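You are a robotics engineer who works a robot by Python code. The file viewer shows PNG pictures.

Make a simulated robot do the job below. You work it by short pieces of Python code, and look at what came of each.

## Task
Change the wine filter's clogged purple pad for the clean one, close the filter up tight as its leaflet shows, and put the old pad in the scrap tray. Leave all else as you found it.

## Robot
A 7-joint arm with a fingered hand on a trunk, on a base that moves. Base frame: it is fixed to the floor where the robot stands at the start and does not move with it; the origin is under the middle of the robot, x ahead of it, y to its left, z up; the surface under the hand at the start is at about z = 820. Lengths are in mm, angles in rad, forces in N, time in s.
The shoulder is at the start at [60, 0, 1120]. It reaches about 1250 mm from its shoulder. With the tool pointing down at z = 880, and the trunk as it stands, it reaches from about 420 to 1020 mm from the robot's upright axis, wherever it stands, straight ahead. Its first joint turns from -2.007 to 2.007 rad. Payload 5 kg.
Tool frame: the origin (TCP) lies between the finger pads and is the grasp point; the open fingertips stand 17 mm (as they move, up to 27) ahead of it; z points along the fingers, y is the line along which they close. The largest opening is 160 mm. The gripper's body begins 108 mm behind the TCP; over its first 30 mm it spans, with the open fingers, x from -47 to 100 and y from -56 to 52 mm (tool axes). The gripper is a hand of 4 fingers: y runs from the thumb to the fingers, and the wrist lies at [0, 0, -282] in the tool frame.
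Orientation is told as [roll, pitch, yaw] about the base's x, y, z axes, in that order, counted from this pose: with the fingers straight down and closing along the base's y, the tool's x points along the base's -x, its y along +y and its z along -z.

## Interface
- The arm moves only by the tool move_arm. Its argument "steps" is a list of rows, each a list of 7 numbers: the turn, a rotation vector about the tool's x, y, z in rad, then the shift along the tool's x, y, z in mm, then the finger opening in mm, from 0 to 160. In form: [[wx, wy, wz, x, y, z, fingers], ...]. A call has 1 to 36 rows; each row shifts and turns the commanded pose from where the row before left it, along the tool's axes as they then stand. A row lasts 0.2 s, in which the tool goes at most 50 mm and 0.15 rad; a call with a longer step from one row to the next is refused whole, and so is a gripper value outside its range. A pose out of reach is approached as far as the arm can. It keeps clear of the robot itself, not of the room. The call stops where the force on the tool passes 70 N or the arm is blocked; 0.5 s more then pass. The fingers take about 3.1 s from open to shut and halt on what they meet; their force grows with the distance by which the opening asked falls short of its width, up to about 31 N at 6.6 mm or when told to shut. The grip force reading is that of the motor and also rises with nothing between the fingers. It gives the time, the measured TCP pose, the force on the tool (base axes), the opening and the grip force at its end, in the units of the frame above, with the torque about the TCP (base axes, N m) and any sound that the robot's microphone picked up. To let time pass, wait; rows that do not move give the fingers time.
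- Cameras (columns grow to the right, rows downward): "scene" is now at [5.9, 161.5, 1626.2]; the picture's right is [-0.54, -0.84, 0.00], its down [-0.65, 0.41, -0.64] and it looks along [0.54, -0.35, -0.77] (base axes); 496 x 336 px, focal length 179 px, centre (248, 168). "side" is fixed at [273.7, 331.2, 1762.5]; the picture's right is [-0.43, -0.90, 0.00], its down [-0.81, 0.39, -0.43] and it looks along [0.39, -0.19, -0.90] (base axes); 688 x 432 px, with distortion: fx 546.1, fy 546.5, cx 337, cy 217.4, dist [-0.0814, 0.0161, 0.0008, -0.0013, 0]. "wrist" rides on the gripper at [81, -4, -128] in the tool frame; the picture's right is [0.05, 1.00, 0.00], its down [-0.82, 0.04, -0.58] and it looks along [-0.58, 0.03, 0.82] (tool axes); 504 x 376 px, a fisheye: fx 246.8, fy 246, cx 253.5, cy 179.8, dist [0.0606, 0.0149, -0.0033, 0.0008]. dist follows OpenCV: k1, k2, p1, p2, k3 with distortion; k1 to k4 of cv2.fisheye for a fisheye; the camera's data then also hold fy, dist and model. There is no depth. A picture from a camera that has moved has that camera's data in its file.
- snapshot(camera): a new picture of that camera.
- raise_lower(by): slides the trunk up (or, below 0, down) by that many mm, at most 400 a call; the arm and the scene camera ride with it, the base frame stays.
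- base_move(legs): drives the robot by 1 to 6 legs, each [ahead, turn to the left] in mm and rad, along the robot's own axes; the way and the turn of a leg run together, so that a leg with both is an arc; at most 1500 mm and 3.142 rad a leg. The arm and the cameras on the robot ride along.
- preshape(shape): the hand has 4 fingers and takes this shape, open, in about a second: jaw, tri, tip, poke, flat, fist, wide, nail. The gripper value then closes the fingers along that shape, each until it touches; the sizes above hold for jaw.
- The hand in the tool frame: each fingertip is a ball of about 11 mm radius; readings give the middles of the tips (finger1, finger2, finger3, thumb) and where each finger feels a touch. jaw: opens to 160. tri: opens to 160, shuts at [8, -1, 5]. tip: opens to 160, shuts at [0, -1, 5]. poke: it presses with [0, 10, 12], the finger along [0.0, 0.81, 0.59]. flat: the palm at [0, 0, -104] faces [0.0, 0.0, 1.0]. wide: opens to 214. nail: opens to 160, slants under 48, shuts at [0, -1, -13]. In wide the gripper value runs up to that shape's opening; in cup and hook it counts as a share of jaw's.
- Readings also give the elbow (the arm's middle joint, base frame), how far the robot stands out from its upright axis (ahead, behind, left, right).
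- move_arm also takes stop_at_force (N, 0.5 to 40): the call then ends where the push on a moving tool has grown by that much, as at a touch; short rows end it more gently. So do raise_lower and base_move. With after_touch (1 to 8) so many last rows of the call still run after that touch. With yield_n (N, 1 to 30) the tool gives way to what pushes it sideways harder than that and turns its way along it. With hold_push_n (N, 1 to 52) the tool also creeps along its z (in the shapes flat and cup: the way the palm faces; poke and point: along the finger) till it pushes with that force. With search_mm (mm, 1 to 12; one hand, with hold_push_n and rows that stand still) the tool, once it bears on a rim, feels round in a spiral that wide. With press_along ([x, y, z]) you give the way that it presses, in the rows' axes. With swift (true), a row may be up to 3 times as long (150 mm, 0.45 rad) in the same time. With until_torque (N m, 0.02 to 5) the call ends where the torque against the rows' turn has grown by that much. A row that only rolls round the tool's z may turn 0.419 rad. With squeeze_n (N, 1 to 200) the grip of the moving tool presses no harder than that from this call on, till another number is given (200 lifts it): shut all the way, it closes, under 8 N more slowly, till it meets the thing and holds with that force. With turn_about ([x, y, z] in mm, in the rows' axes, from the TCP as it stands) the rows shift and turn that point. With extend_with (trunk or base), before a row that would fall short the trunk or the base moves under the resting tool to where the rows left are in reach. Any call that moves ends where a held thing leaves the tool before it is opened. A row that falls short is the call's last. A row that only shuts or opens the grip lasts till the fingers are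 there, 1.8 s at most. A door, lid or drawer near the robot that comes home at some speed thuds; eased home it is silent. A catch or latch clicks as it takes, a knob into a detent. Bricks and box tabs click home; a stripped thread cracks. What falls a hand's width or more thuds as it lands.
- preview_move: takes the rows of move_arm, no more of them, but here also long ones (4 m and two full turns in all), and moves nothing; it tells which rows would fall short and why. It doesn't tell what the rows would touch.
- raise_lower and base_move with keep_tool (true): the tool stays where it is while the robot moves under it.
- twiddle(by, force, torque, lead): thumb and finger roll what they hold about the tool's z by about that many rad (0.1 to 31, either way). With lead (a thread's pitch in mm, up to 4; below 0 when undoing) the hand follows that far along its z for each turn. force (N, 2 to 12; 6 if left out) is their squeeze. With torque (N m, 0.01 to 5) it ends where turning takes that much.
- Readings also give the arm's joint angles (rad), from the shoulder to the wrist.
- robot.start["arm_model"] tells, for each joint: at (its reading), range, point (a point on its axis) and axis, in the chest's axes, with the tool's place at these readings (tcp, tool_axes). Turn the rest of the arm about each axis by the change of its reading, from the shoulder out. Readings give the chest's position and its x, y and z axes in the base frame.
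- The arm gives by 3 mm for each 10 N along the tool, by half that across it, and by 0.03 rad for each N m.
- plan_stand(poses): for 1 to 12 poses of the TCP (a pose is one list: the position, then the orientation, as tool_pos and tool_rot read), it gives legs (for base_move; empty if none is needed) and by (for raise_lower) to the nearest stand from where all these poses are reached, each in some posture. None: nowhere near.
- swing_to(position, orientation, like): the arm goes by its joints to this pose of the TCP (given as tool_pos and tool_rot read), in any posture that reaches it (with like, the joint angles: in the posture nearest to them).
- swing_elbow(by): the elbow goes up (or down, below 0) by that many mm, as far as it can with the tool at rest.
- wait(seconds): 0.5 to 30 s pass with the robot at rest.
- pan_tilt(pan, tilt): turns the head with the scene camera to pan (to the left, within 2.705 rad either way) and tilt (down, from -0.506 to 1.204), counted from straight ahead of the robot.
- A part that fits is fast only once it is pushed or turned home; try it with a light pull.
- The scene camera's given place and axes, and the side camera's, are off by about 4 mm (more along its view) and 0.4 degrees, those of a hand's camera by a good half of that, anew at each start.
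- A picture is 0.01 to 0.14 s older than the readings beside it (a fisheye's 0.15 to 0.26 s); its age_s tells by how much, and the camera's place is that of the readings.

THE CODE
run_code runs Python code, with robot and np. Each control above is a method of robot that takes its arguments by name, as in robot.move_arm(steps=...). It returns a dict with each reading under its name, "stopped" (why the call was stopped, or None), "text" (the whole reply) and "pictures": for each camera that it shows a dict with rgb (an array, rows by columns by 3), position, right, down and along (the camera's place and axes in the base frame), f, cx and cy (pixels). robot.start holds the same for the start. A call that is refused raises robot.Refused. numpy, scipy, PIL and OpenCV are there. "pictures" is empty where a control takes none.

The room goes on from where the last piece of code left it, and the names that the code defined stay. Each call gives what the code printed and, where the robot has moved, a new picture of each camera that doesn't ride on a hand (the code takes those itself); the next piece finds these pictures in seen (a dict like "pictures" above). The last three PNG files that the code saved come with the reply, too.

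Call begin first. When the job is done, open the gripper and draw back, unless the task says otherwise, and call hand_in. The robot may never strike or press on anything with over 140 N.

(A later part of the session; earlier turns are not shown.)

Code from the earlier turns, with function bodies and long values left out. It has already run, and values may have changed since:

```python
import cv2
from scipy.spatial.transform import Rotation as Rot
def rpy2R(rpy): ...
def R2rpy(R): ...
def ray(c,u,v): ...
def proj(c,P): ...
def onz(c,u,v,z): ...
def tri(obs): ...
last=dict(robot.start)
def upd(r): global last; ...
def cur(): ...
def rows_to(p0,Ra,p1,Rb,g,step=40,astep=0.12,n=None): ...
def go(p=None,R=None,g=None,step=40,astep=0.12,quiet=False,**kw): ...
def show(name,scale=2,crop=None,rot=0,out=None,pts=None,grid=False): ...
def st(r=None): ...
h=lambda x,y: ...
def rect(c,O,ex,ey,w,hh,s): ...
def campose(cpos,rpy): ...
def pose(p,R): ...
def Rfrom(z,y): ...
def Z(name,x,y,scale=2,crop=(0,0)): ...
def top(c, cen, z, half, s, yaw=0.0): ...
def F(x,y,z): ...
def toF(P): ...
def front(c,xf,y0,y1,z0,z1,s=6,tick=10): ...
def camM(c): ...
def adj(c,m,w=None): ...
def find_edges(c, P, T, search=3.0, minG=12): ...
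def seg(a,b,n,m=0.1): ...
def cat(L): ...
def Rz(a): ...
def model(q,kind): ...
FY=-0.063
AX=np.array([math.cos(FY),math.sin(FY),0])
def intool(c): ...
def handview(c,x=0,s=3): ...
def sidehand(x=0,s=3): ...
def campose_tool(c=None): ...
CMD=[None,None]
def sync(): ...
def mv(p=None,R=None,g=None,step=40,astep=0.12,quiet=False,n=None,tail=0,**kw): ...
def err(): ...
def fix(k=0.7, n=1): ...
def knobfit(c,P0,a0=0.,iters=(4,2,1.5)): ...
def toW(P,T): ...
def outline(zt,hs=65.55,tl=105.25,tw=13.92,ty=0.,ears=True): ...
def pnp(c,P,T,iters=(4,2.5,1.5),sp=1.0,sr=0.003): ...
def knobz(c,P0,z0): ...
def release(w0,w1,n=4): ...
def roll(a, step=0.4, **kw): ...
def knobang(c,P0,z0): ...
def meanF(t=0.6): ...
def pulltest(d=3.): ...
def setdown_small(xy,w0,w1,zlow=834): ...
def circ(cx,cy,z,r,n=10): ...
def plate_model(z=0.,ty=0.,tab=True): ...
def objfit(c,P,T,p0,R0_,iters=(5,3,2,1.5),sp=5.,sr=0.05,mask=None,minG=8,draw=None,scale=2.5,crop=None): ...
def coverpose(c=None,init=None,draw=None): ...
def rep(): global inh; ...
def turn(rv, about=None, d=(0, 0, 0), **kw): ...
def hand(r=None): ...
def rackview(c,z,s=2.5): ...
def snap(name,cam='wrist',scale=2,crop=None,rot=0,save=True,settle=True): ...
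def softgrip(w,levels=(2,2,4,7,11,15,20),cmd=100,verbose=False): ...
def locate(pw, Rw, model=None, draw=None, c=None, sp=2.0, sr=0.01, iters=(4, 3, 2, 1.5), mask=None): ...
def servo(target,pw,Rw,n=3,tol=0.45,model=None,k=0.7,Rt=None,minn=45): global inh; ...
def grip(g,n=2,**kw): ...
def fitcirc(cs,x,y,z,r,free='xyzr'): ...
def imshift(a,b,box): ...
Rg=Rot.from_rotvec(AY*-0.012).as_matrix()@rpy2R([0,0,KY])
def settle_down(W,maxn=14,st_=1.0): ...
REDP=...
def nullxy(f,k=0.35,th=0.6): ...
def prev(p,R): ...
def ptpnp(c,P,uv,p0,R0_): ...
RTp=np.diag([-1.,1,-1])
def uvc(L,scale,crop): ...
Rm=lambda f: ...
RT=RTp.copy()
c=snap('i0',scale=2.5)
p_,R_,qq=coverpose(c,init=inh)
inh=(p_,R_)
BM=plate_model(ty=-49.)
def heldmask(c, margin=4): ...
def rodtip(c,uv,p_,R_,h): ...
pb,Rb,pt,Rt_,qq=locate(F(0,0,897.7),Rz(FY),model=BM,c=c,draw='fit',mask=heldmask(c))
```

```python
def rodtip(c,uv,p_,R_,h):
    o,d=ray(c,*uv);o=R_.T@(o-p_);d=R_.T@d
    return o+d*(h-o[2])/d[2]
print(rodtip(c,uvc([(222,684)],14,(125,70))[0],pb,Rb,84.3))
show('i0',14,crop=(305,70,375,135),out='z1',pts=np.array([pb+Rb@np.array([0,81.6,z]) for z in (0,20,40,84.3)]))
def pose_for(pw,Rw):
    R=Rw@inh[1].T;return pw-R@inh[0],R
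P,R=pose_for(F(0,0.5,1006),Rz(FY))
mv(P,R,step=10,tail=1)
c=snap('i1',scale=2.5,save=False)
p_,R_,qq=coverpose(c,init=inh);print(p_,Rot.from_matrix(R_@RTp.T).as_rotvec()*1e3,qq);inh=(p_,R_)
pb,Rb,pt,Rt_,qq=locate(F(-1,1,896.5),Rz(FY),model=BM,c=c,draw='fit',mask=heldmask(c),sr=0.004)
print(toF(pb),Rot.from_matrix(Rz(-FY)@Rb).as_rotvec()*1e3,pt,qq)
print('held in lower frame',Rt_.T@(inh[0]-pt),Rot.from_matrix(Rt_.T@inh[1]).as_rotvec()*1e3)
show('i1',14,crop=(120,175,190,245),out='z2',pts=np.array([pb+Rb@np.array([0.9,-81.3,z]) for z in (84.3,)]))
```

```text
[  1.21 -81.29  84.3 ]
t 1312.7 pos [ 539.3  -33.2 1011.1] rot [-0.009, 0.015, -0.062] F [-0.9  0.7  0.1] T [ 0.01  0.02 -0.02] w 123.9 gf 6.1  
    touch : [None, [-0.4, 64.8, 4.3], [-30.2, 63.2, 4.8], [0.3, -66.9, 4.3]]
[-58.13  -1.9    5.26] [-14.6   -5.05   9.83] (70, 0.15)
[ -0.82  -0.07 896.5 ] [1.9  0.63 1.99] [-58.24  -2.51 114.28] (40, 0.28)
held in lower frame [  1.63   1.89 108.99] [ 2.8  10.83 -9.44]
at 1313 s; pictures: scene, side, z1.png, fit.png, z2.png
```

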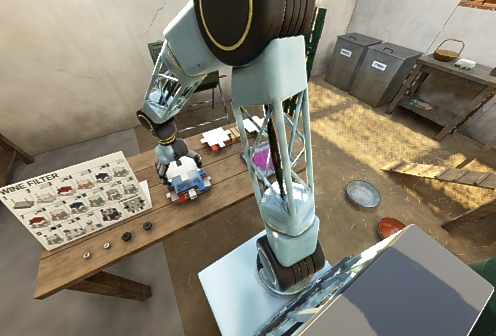

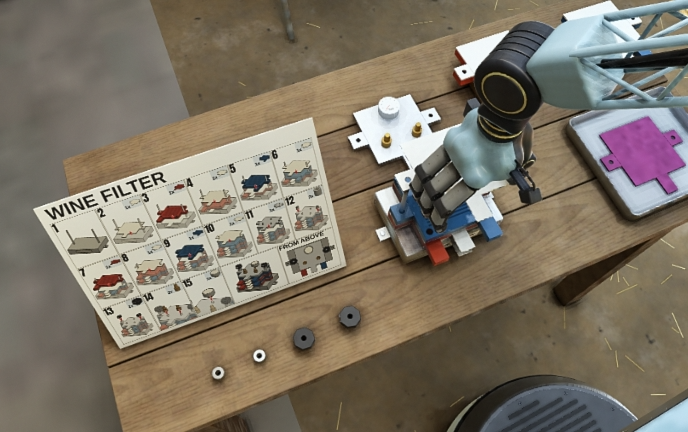

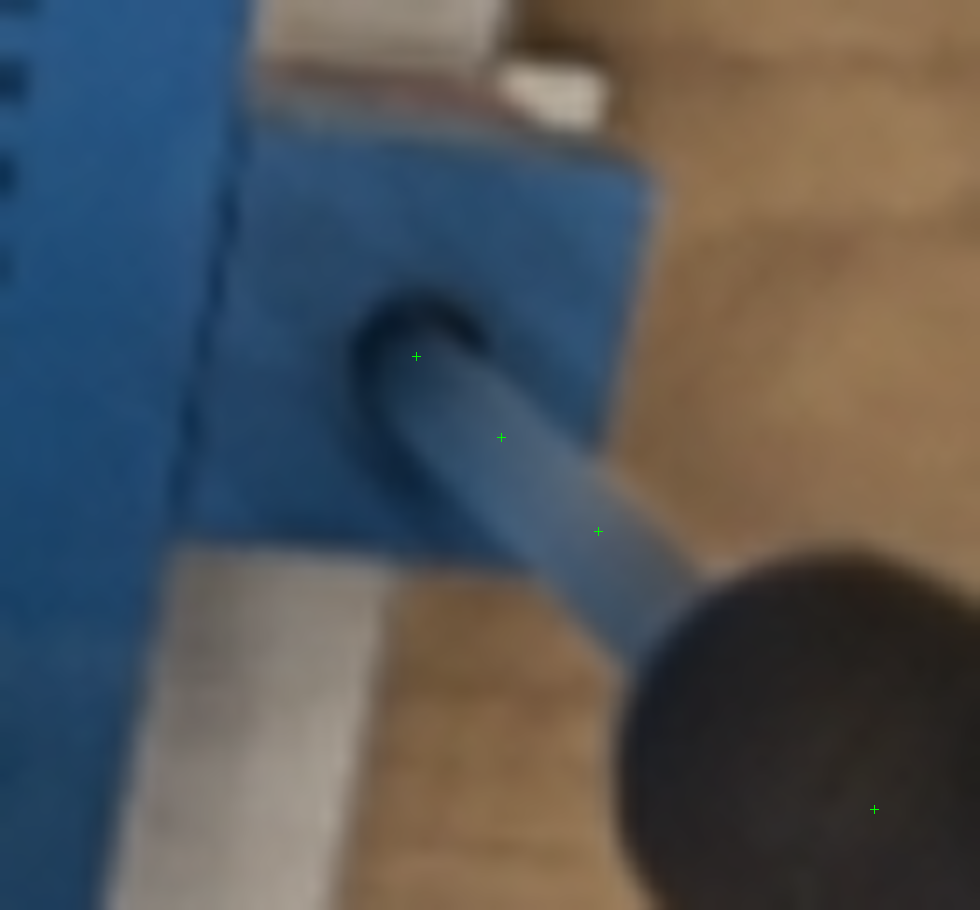

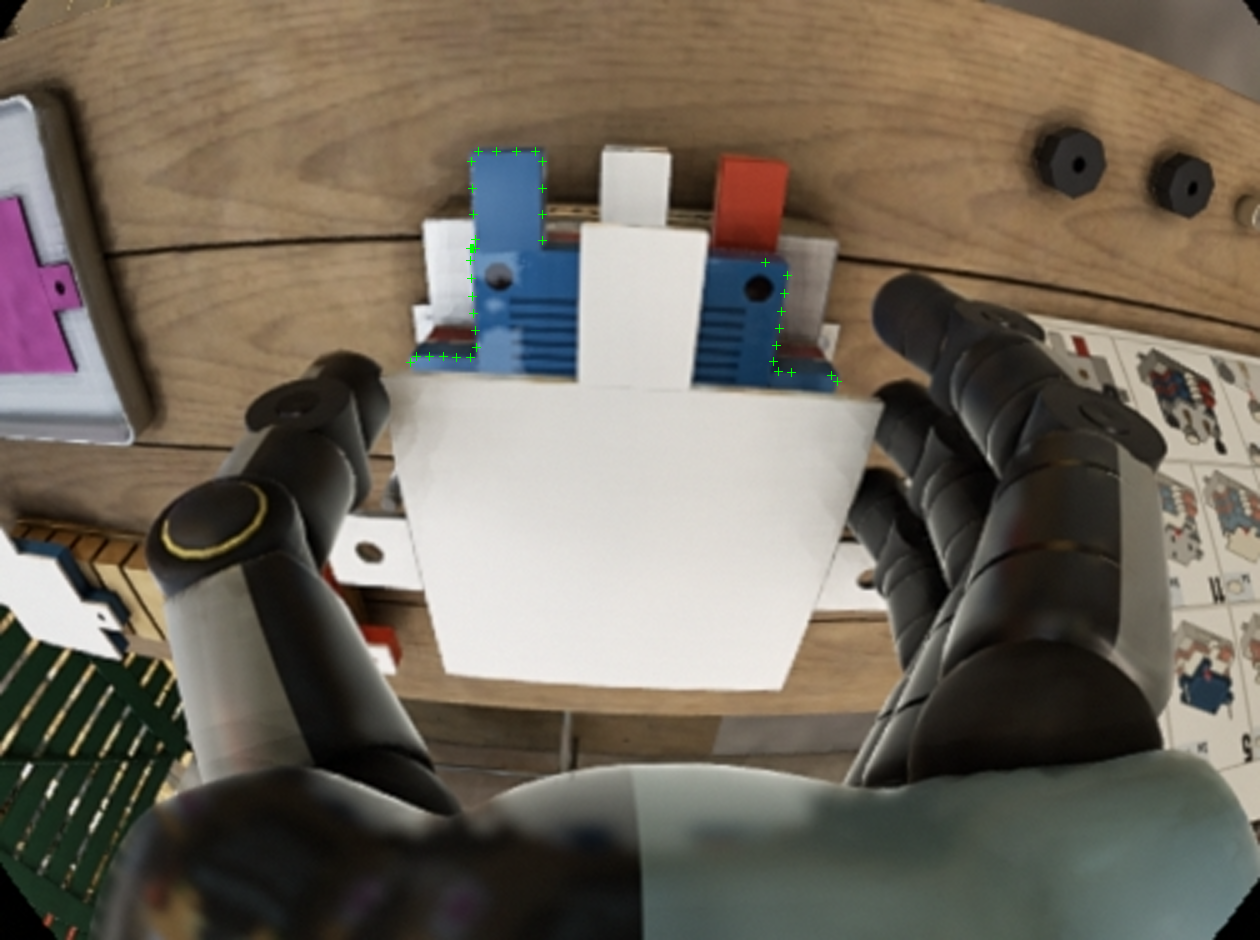

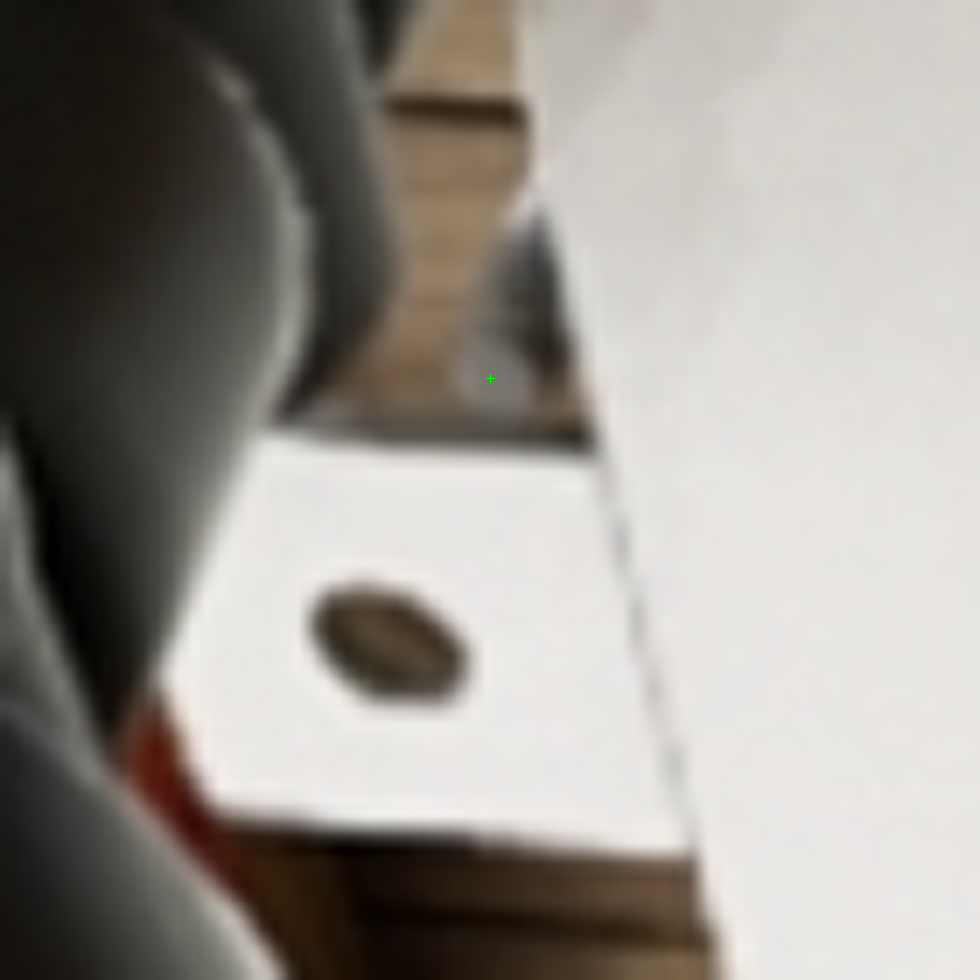

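```python
def relpose(lowp,lowM,draw=None,name='_',sr=0.004):
    global inh
    c=snap(name,save=False)
    p_,R_,q1=coverpose(c,init=inh);inh=(p_,R_)
    pb,Rb,pt,Rt_,q2=locate(lowp,Rz(FY),model=lowM,c=c,draw=draw,mask=heldmask(c),sr=sr)
    d=Rt_.T@(inh[0]-pt);r=Rot.from_matrix(Rt_.T@inh[1]).as_rotvec()
    P,R=campose_tool(c)
    print('held in lower',d,r*1e3,q1,q2,'| low',toF(pb),'| inh',inh[0],Rot.from_matrix(inh[1]@RT.T).as_rotvec()*1e3,'| world',toF(P+R@inh[0]))
    return d,r,(pb,Rb),c
def heldcentre(): return CMD[0]+CMD[1]@inh[0]
turn([0,-0.005,0.008],about=heldcentre(),d=(-0.7,-1.4,-15),step=5)
for i in range(2):
    d,r,low,c=relpose(F(-1,0.5,896.5),BM)
```

```text
held in lower [ 0.54  0.05 94.17] [-5.61 -4.63 -0.14] (70, 0.23) (30, 0.31) | low [ -1.53  -0.42 896.44] | inh [-57.22  -1.67   5.3 ] [ -8.99 -13.27   8.33] | world [ -0.91  -0.53 990.62]
held in lower [ 0.68  0.18 94.1 ] [-5.53 -4.34 -0.11] (70, 0.18) (30, 0.28) | low [ -1.54  -0.54 896.41] | inh [-57.28  -1.7    5.3 ] [ -9.47 -12.89   8.56] | world [ -0.76  -0.55 990.51]
at 1315 s; pictures: scene, side
```

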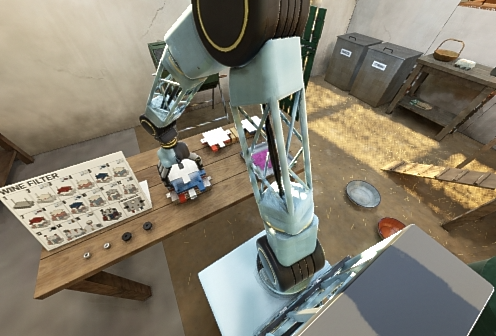

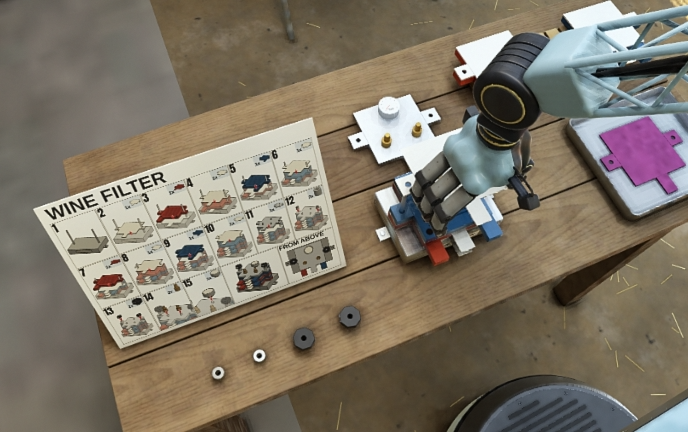

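```python
for dz,dx,dy in ((-7.5,0.25,0.15),(-3,0,0),(-4,0,0)):
    turn([0,0,0],d=(dx,dy,dz),step=2,stop_at_force=2)
    d,r,low,c=relpose(F(-1,0,896.5),BM,name='i2')
    print(last['contact_force'])
    if abs(inh[0][2]-5.3)>1.0: print('moved');break
show('i2',4,crop=(100,50,400,300))
```

```text
held in lower [ 1.71  0.41 86.75] [-1.09  3.13 -2.09] (68, 0.15) (28, 0.24) | low [ -1.63  -0.24 897.63] | inh [-58.17  -1.87   5.31] [-14.12  -4.65   9.65] | world [  0.17   0.03 984.38]
[-0.5, -0.5, -1.6]
held in lower [ 1.73  0.62 83.65] [-1.17  3.63 -2.87] (68, 0.15) (28, 0.4) | low [ -1.91  -0.47 897.09] | inh [-58.17  -1.87   5.3 ] [-14.08  -4.51   9.65] | world [ -0.09   0.01 980.74]
[-0.6, -1.1, -0.2]
held in lower [ 2.07  1.21 79.68] [-2.85  4.48 -2.51] (66, 0.13) (27, 0.3) | low [ -2.45  -0.9  896.34] | inh [-58.16  -1.88   5.27] [-14.11  -4.39   9.78] | world [ -0.26   0.13 976.02]
[0.5, 0.4, -0.7]
at 1320 s; pictures: scene, side, i2.png
```

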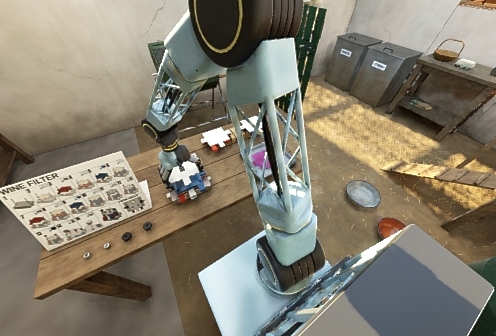

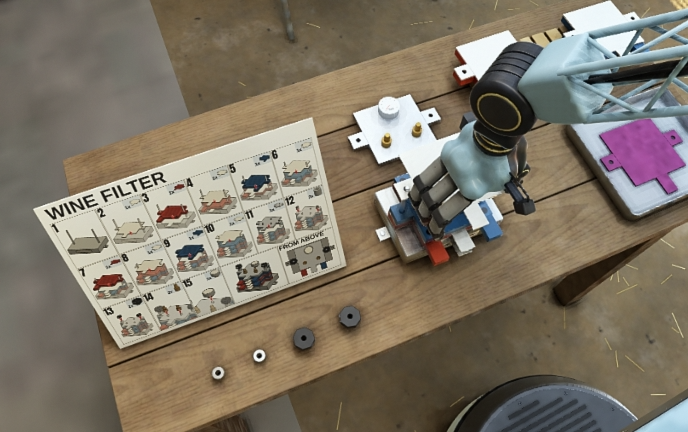

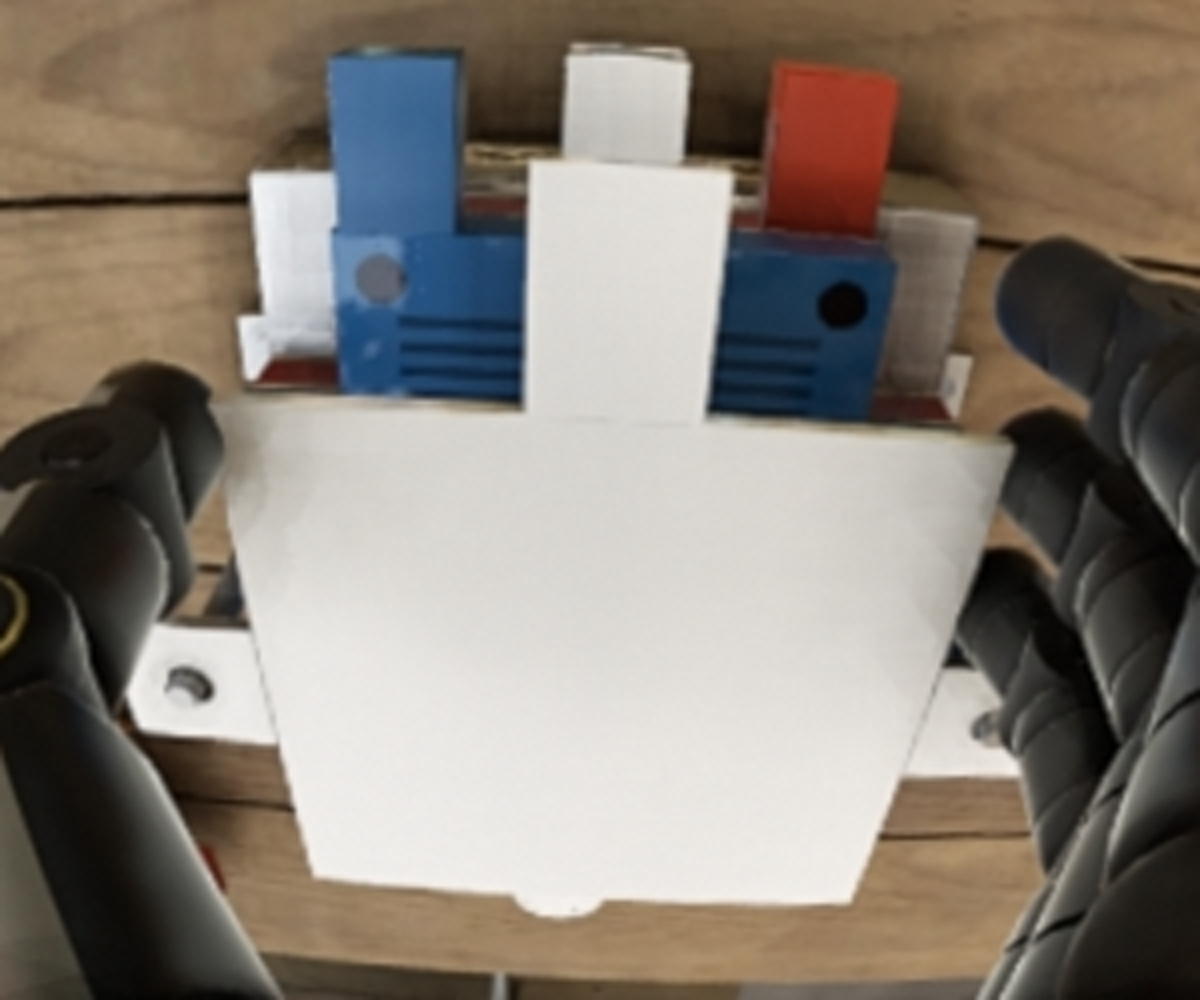

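```python
def heldw(name='_'):
    global inh
    c=snap(name,save=False)
    p_,R_,q1=coverpose(c,init=inh);inh=(p_,R_)
    P,R=campose_tool(c);w=toF(P+R@p_);rw=Rot.from_matrix(Rz(-FY)@R@R_).as_rotvec()*1e3
    print('inh',p_,Rot.from_matrix(R_@RT.T).as_rotvec()*1e3,q1,'| world',w,rw,'F',last.get('mean force'))
    return w,rw
for dz in (-10,-12,-12,-12,-12):
    r=turn([0,0,0],d=(0,0,dz),step=3,stop_at_force=2.5)
    w,rw=heldw('i3')
    if r['stopped'] or abs(inh[0][2]-5.3)>1.0: print('moved');break
show('i3',4,crop=(100,30,400,300))
```

```text
inh [-56.88  -1.82   5.37] [-14.08 -15.07   9.92] (72, 0.2) | world [ -1.05  -0.7  967.07] [-0.49 -5.7   0.97] F [-0.36, -0.09, 0.34]
inh [-57.19  -1.84   5.33] [-13.33 -11.32   9.58] (70, 0.23) | world [ -0.83  -2.83 955.79] [-3.26 -2.58  1.02] F [0.44, 0.1, -0.47]
inh [-57.18  -1.72   5.33] [-10.56 -11.96   8.63] (69, 0.2) | world [ -0.37   0.04 943.2 ] [-0.74 -1.8   2.03] F [0.05, 0.36, -0.27]
inh [-56.91  -1.79   5.29] [-11.5  -11.68   9.31] (69, 0.26) | world [  0.29  -0.77 930.83] [-1.99 -2.21  2.07] F [0.12, -0.09, -0.25]
inh [-57.74  -1.84   5.42] [-15.06  -4.89  10.21] (69, 0.18) | world [  0.01  -0.33 919.21] [0.81 4.48 2.2 ] F [-0.19, 0.17, 0.07]
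at 1328 s; pictures: scene, side, i3.png
```

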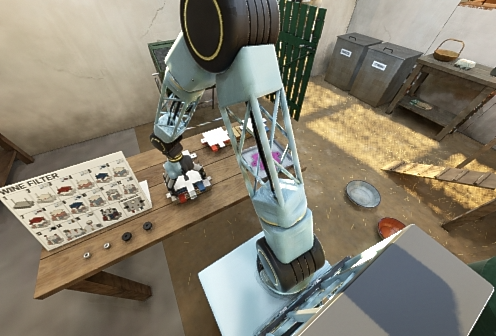

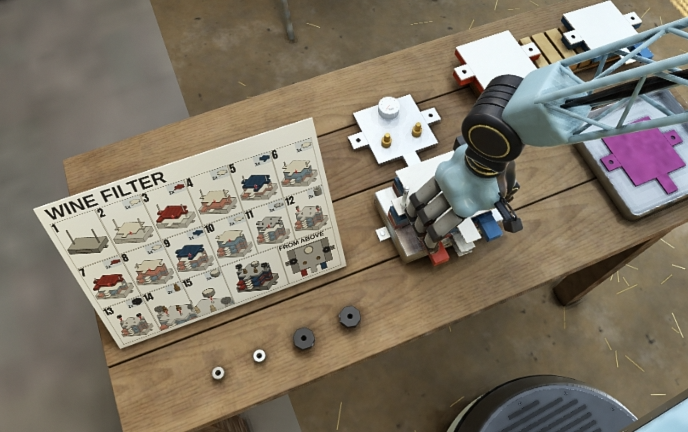

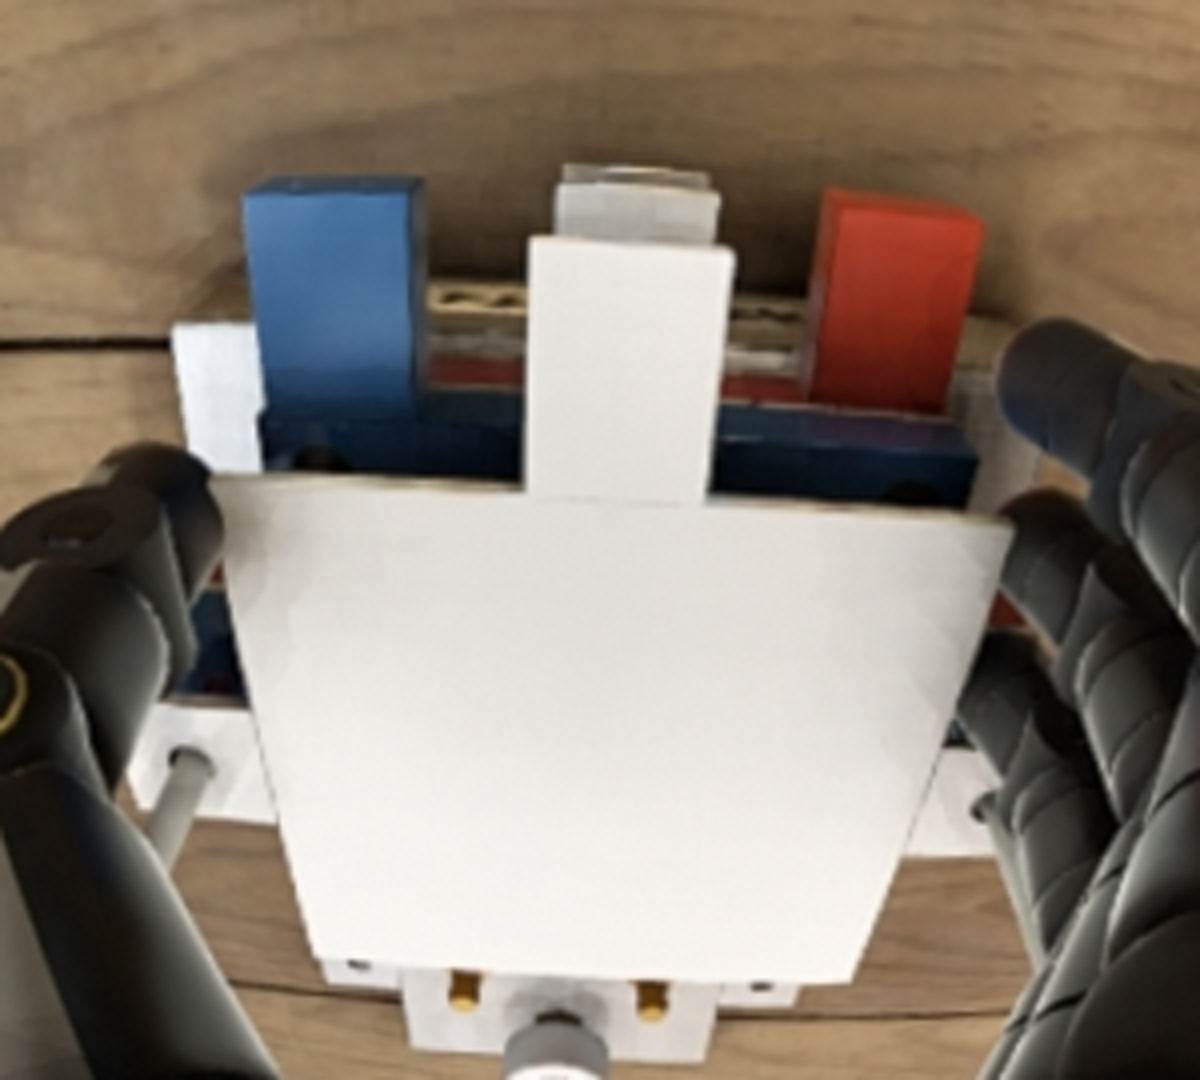

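```python
r=turn([0,0,0],d=(0,0,-12),step=3,stop_at_force=2.5);w,rw=heldw()
r=turn([0,0,0],d=(0,0,-(w[2]-902.3)),step=1,stop_at_force=2);w,rw=heldw('i4');hand()
show('i4',4,crop=(100,30,400,300))
```

```text
inh [-57.7   -1.76   5.54] [-12.56  -2.65   9.56] (72, 0.19) | world [ -0.88  -1.18 906.31] [-1.57  6.62  0.74] F [-0.4, 0.27, -0.2]
inh [-56.87  -1.58   5.75] [-13.69  -1.53  10.91] (66, 0.21) | world [ -2.51  -0.28 901.93] [1.29 8.26 0.37] F [0.01, 0.93, 0.17]
1331.9 z 907.4 w 123.9 gf 5.8 F [0.4, 0.9, 0.3] T [0.07, -0.01, 0.01] tips [[67.1, 7.2], [72.7, 6.3], [72.4, 6.2], [-77.6, 4.3]] touch [None, [65.6, 4.9], [64.7, 6.1], [-67.2, 3.7]]
at 1332 s; pictures: scene, side, i4.png
```

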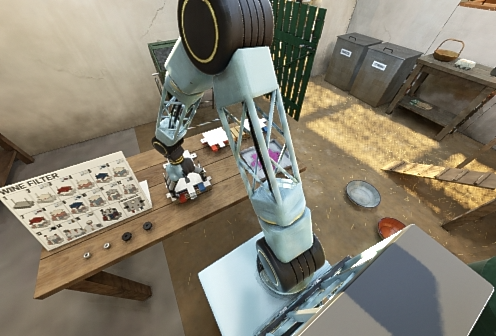

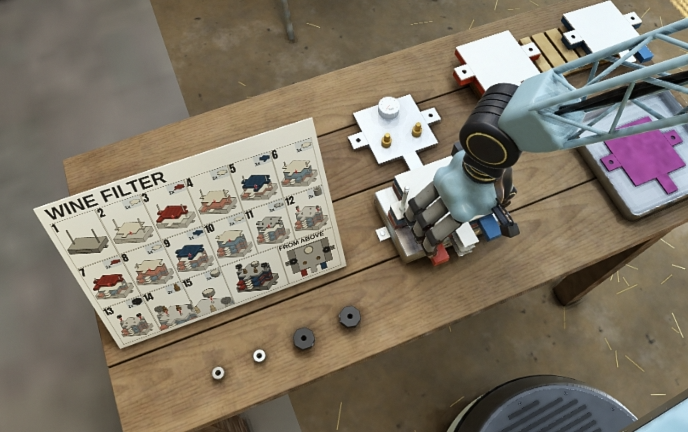

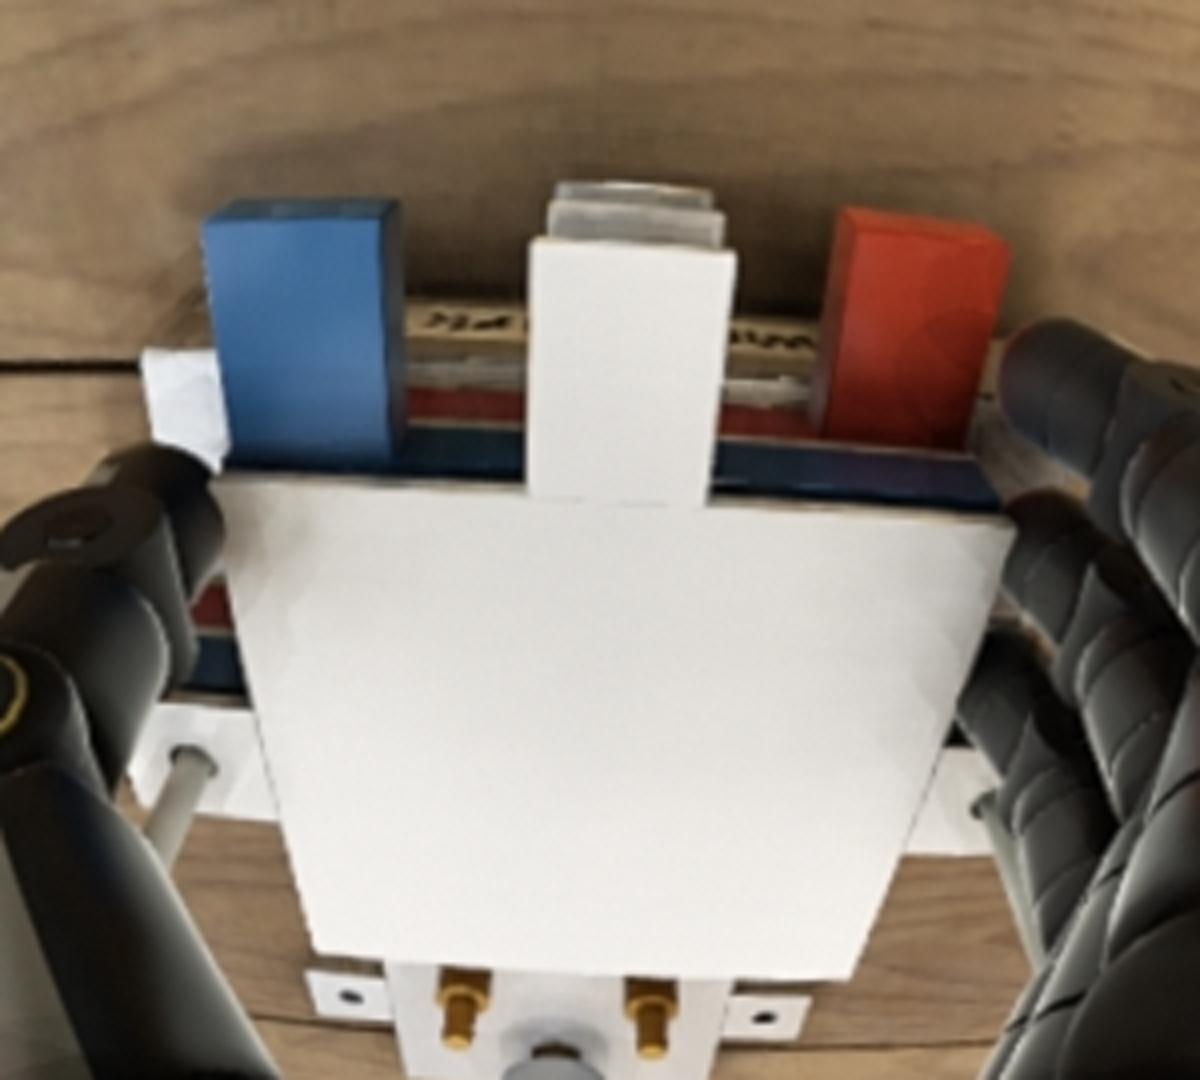

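```python
for g in (122,127,131,137,144):
    grip(g,2);hand()
P,R=CMD
r=mv(P-3*AX+[0,0,15],step=4,stop_at_force=3,quiet=True)
r=mv(P-6*AX+[0,0,110],step=12,stop_at_force=4)
mv(F(-30,0,1025),[0,0,FY],tail=1,quiet=True)
c=snap('i5',scale=2.5,save=False)
p_,R_,pt,Rt_,qq=locate(F(0,0,901.7),Rz(FY),c=c,draw='fit')
print(toF(p_),Rot.from_matrix(Rz(-FY)@R_).as_rotvec()*1e3,qq)
```

```text
1332.5 z 907.4 w 123.9 gf 5.5 F [0.3, 0.4, 0.5] T [-0.01, -0.01, -0.02] tips [[67.1, 7.2], [72.7, 6.3], [72.4, 6.2], [-77.6, 4.3]] touch [None, [65.3, 5.0], [64.3, 6.4], [-66.4, 3.4]]
1333.4 z 907.3 w 125.9 gf 0.1 F [0.6, 0.7, -0.4] T [0.01, -0.03, -0.01] tips [[69.1, 6.3], [74.8, 5.9], [75.4, 6.3], [-80.0, 3.7]] touch []
1334.3 z 907.4 w 131.2 gf 0.1 F [-0.1, 0.1, 0.1] T [0.02, 0.01, 0.01] tips [[76.5, 7.5], [77.5, 6.5], [76.4, 5.9], [-79.0, 4.2]] touch []
1335.1 z 907.4 w 135.2 gf 0.1 F [1.0, 0.0, -1.0] T [0.02, -0.04, 0.01] tips [[78.8, 5.7], [77.9, 5.3], [78.7, 5.9], [-81.4, 3.5]] touch []
1336.1 z 907.4 w 140.7 gf 0.0 F [-0.6, -0.3, 0.0] T [0.01, -0.01, -0.01] tips [[81.8, 5.6], [82.7, 6.4], [82.1, 5.5], [-84.5, 3.6]] touch []
t 1341.5 pos [ 533.1  -34.7 1018. ] rot [-0.014, 0.008, -0.052] F [-0.2 -0.3  0.2] T [ 0.03 -0.01  0.03] w 140.7 gf 0.1  
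[ -0.91   1.15 902.09] [ 3.07 -8.58 -2.06] (77, 0.18)
at 1343 s; pictures: scene, side, fit.png
```

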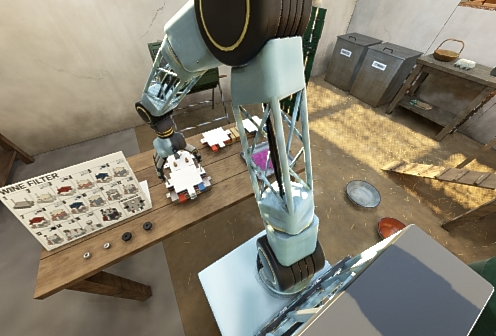

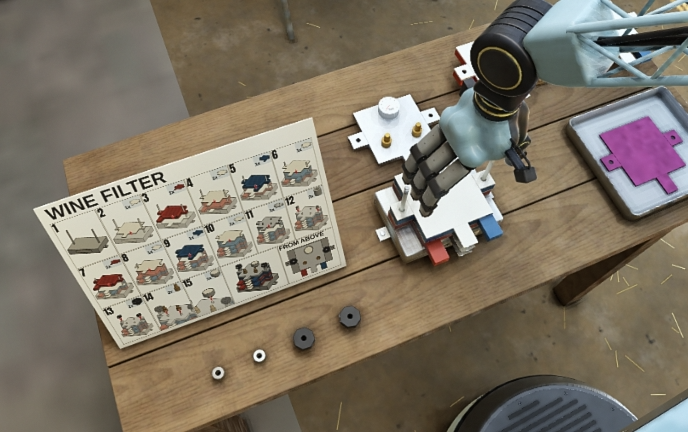

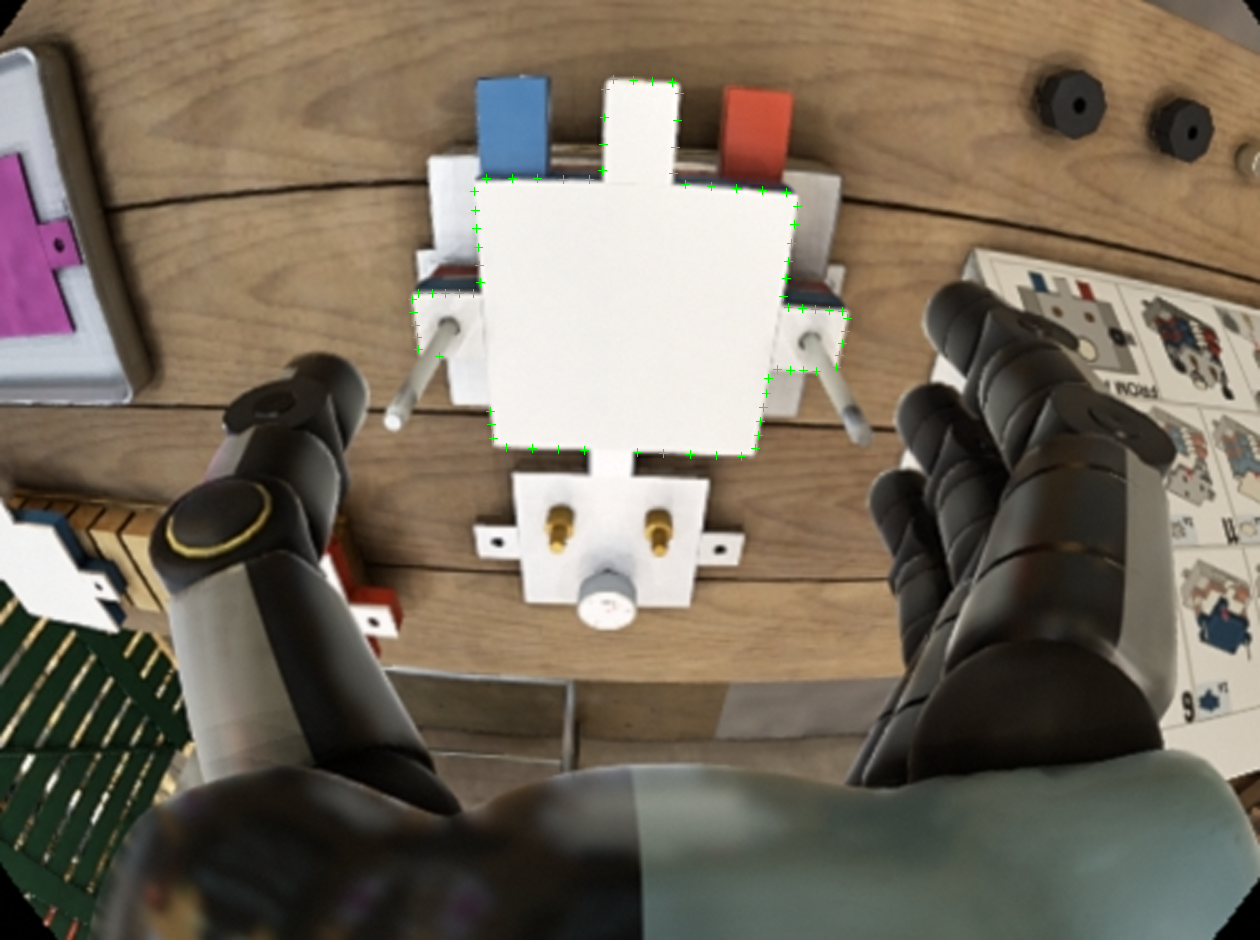

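```python
PAD3W=(p_,R_)
KY=FY-np.pi/2
RT=rpy2R([0,0,KY]).T@Rz(FY);print(RT, Rg, toF(REDP) if np.ndim(REDP)==1 else REDP)
print(Rot.from_matrix(Rz(-FY)@Rg@rpy2R([0,0,KY]).T@Rz(FY)).as_rotvec())
mv(F(20,-20,1060),quiet=True)
Rr=Rz(0.016)@Rg
mv(F(250.5,-291,1000),Rr,g=148,step=30,astep=0.12,quiet=True)
mv(F(250.5,-291,915),step=20,tail=1)
c=snap('r5',save=False)
p_,R_,pt,Rt_,qq=locate(F(250.5,-263.8,876.8),Rz(FY+0.016),c=c,draw='fit',sp=3)
print(toF(p_),Rot.from_matrix(Rz(-FY)@R_).as_rotvec()*1e3,pt,Rot.from_matrix(Rt_@RT.T).as_rotvec()*1e3,qq)
```

```text
Traceback (most recent call last):
  File "code117", line 4, in <module>
    RT=rpy2R([0,0,KY]).T@Rz(FY);print(RT, Rg, toF(REDP) if np.ndim(REDP)==1 else REDP)
                                                           ~~~~~~~^^^^^^
ValueError: setting an array element with a sequence. The requested array has an inhomogeneous shape after 2 dimensions. The detected shape was (2, 3) + inhomogeneous part.
at 1343 s; pictures: none, as the robot has not moved
```

```python
print(RT, Rg, toF(REDP[0]))
print(Rot.from_matrix(Rz(-FY)@Rg@rpy2R([0,0,KY]).T@Rz(FY)).as_rotvec())
mv(F(20,-20,1060),quiet=True)
Rr=Rz(0.016)@Rg
mv(F(250.5,-291,1000),Rr,g=148,step=30,astep=0.12,quiet=True)
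mv(F(250.5,-291,915),step=20,tail=1)
c=snap('r5',save=False)
p_,R_,pt,Rt_,qq=locate(F(250.5,-263.8,876.8),Rz(FY+0.016),c=c,draw='fit',sp=3)
print(toF(p_),Rot.from_matrix(Rz(-FY)@R_).as_rotvec()*1e3,pt,Rot.from_matrix(Rt_@RT.T).as_rotvec()*1e3,qq)
```

```text
[[-0.  1.  0.]
 [ 1.  0.  0.]
 [ 0.  0. -1.]] [[ 0.06  1.    0.01]
 [ 1.   -0.06 -0.  ]
 [-0.    0.01 -1.  ]] [ 250.82 -263.46  877.41]
[ 0.   -0.01 -0.  ]
t 1348.1 pos [ 827.1 -346.2  915.2] rot [0.006, -0.004, -1.622] F [0.1 0.1 0.4] T [0.   0.01 0.01] w 145.6 gf 0.1  
[ 250.05 -262.57  877.72] [-4.88 -1.95 14.51] [27.52  2.74 37.87] [ 2.93 -1.19 -3.45] (71, 0.11)
at 1349 s; pictures: scene, side, fit.png
```

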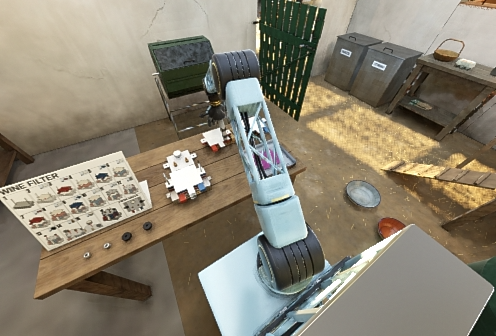

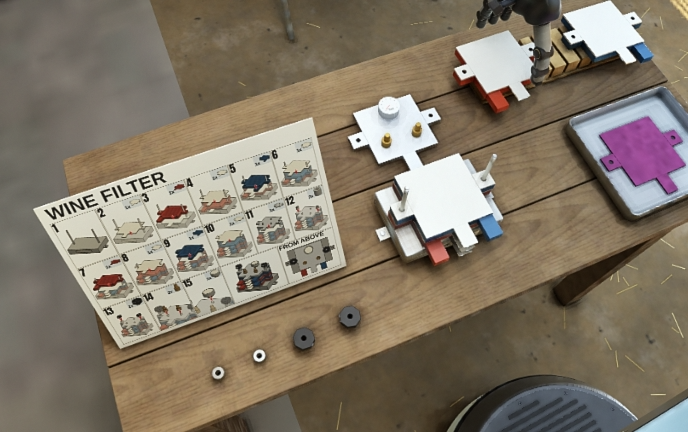

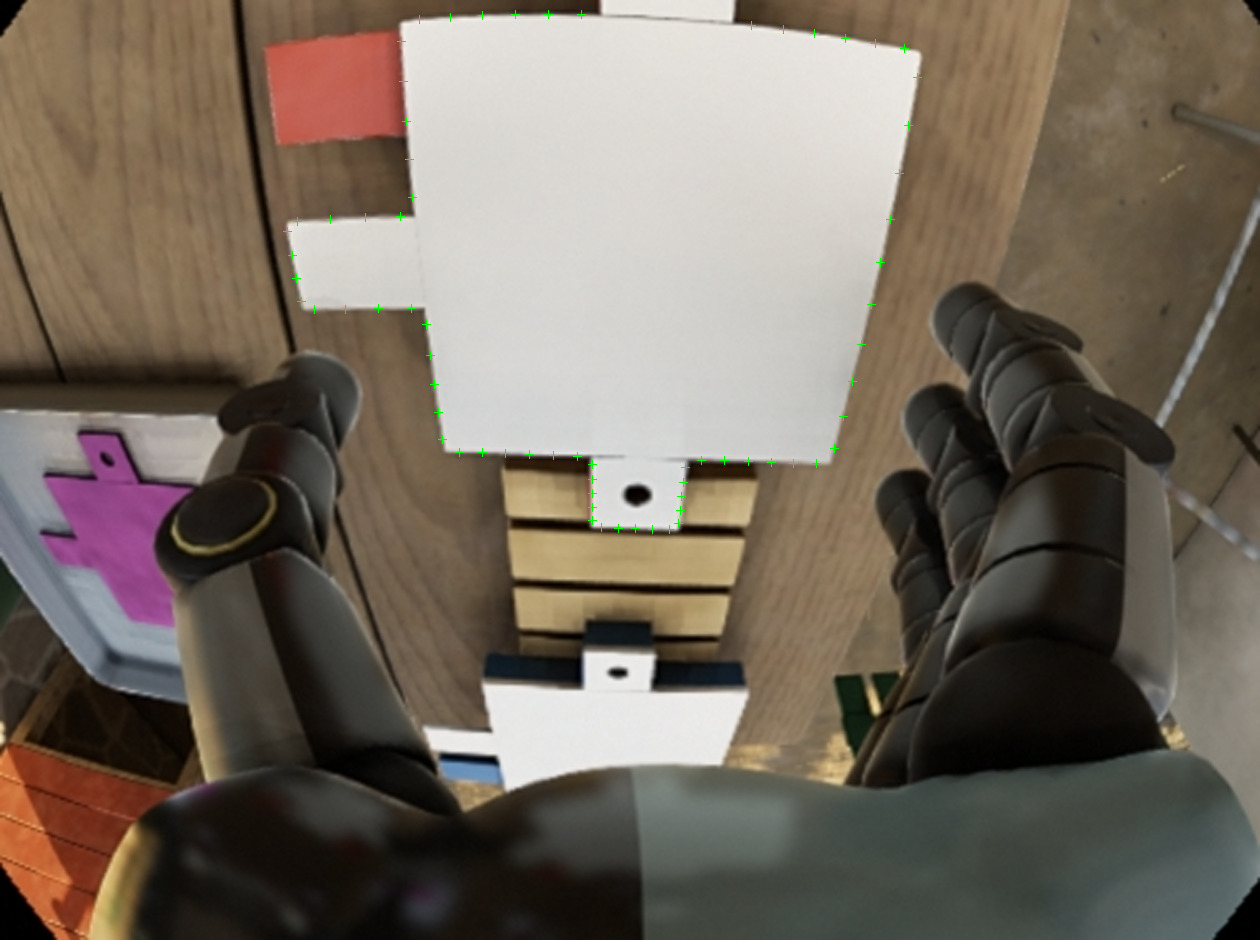

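```python
RW=(p_,R_)
P,R=CMD;mv(P+R@np.array([0.3,3.8,20]),step=8,tail=1,quiet=True)
e=servo([27.3,-1.4,18],*RW,n=2,minn=40)
P,R=CMD;mv(P+R@np.array([0,0,23.5+e[2]]),step=3,tail=1,stop_at_force=3)
e=servo([27.3,-1.4,-5.5],*RW,n=2,minn=35)
c=snap('r6',save=False)
p_,R_,pt,Rt_,qq=locate(*RW,c=c,draw='fit');print(pt,Rot.from_matrix(Rt_@RT.T).as_rotvec()*1e3,qq);hand()
```

```text
servo [ 0.05 -0.27  0.58] [ 4.46  0.68 -3.19] (68, 0.15) world [ 249.6  -263.37  877.12]
t 1352.4 pos [ 832.8 -347.3  870.9] rot [0.006, -0.004, -1.622] F [-0.1  0.3 -0.5] T [-0.01  0.05  0.02] w 145.6 gf 0.0  
  servo [-0.14 -0.72 -0.59] [ 4.76 -1.   -0.76] (66, 0.16) world [ 250.49 -263.49  877.21]
  servo [0.25 0.6  0.26] [ 4.48 -0.88 -0.62] (66, 0.14) world [ 250.49 -263.55  876.66]
  servo [0.23 0.58 0.25] [ 4.31 -0.73 -0.67] (66, 0.12) world [ 250.47 -263.57  876.67]
[27.53 -0.82 -5.25] [ 4.29 -0.76 -0.69] (66, 0.12)
1355.4 z 871.0 w 145.6 gf 0.1 F [0.3, -0.7, -0.2] T [0.0, 0.01, 0.0] tips [[83.8, 6.3], [85.0, 6.1], [85.6, 6.6], [-87.3, 4.2]] touch []
at 1355 s; pictures: scene, side, fit.png
```

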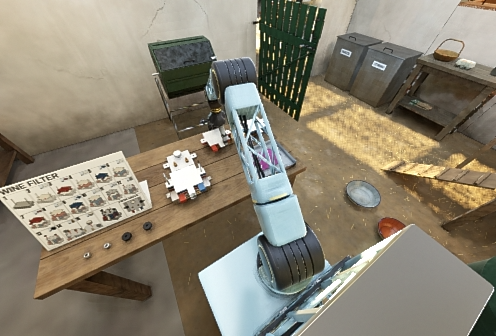

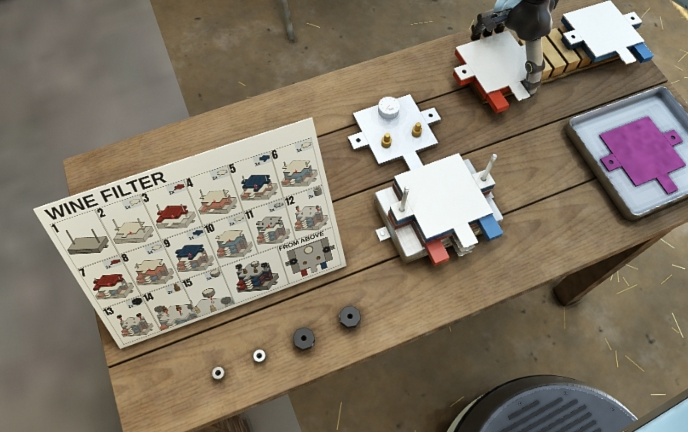

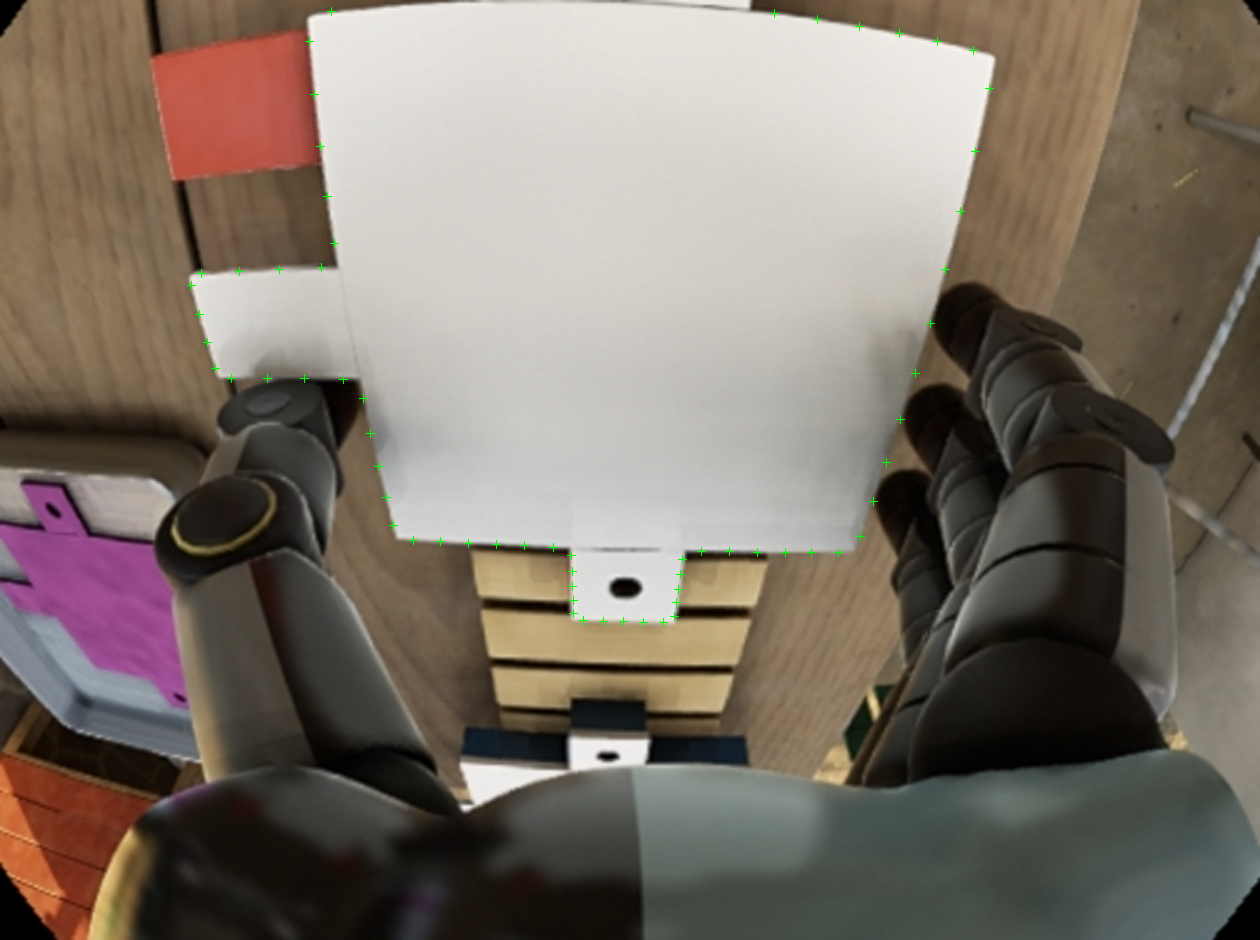

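```python
inh=(pt,Rt_)
P,R=CMD;mv(P+R@np.array([0,0.3,-0.6]),tail=1,quiet=True)
grip(139,2);grip(136,2)
for sq in (2,2,4,6,8,10,13,16,19):
    r=grip(100,3,squeeze_n=sq)
    if sq in (2,6,19): hand()
    if r['contact_force'][2]>3.5: print('push-up',sq);hand();break
w,rw=heldw('r7')
turn([0,0,0],d=(0,0,6),step=2);w,rw=heldw('r7');hand()
show('r7',2)
```

```text
1359.4 z 871.2 w 128.2 gf 2.2 F [-1.1, 0.3, 0.2] T [0.01, -0.04, -0.02] tips [[73.9, 7.4], [73.5, 6.5], [73.5, 5.9], [-79.1, 3.8]] touch [[64.1, 6.7], [64.2, 6.8], [64.9, 6.1], [-68.0, 2.0]]
1360.0 z 871.2 w 128.1 gf 1.9 F [0.2, 0.3, 0.5] T [0.0, -0.03, 0.02] tips [[73.9, 7.4], [73.5, 6.5], [73.5, 5.9], [-79.1, 3.8]] touch [[64.3, 6.4], [63.4, 6.5], [64.5, 6.4], [-68.7, 2.0]]
1361.4 z 871.5 w 127.9 gf 5.9 F [-0.9, 0.0, 0.5] T [-0.01, -0.01, 0.03] tips [[73.5, 7.2], [74.5, 6.2], [73.5, 5.9], [-78.1, 3.9]] touch [[63.2, 6.6], [64.9, 6.2], [65.4, 5.7], [-66.9, 0.5]]
1364.9 z 871.4 w 125.4 gf 19.6 F [-0.1, -0.1, 0.2] T [-0.02, 0.02, -0.03] tips [[72.7, 7.1], [73.2, 7.7], [73.5, 5.6], [-77.5, 4.3]] touch [[63.9, 5.4], [65.2, 6.3], [65.7, 5.9], [-66.5, 0.8]]
inh [27.82 -0.52 -5.  ] [ 3.79 -0.22 -9.85] (63, 0.14) | world [ 251.66 -262.42  876.72] [-3.03 -0.22 21.88] F [-0.04, -0.05, -0.36]
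inh [27.9  -0.47 -4.7 ] [ 3.88 -5.48 -9.85] (62, 0.16) | world [ 252.85 -262.96  881.7 ] [-11.54  -0.1   20.57] F [-0.32, 0.01, -2.39]
1366.8 z 877.2 w 125.4 gf 19.2 F [0.3, 0.1, -2.0] T [-0.05, 0.01, -0.02] tips [[72.7, 7.1], [73.2, 7.7], [73.5, 5.6], [-77.5, 4.3]] touch [[63.6, 5.7], [65.5, 6.0], [65.3, 6.0], [-66.0, 0.8]]
at 1367 s; pictures: scene, side, r7.png
```

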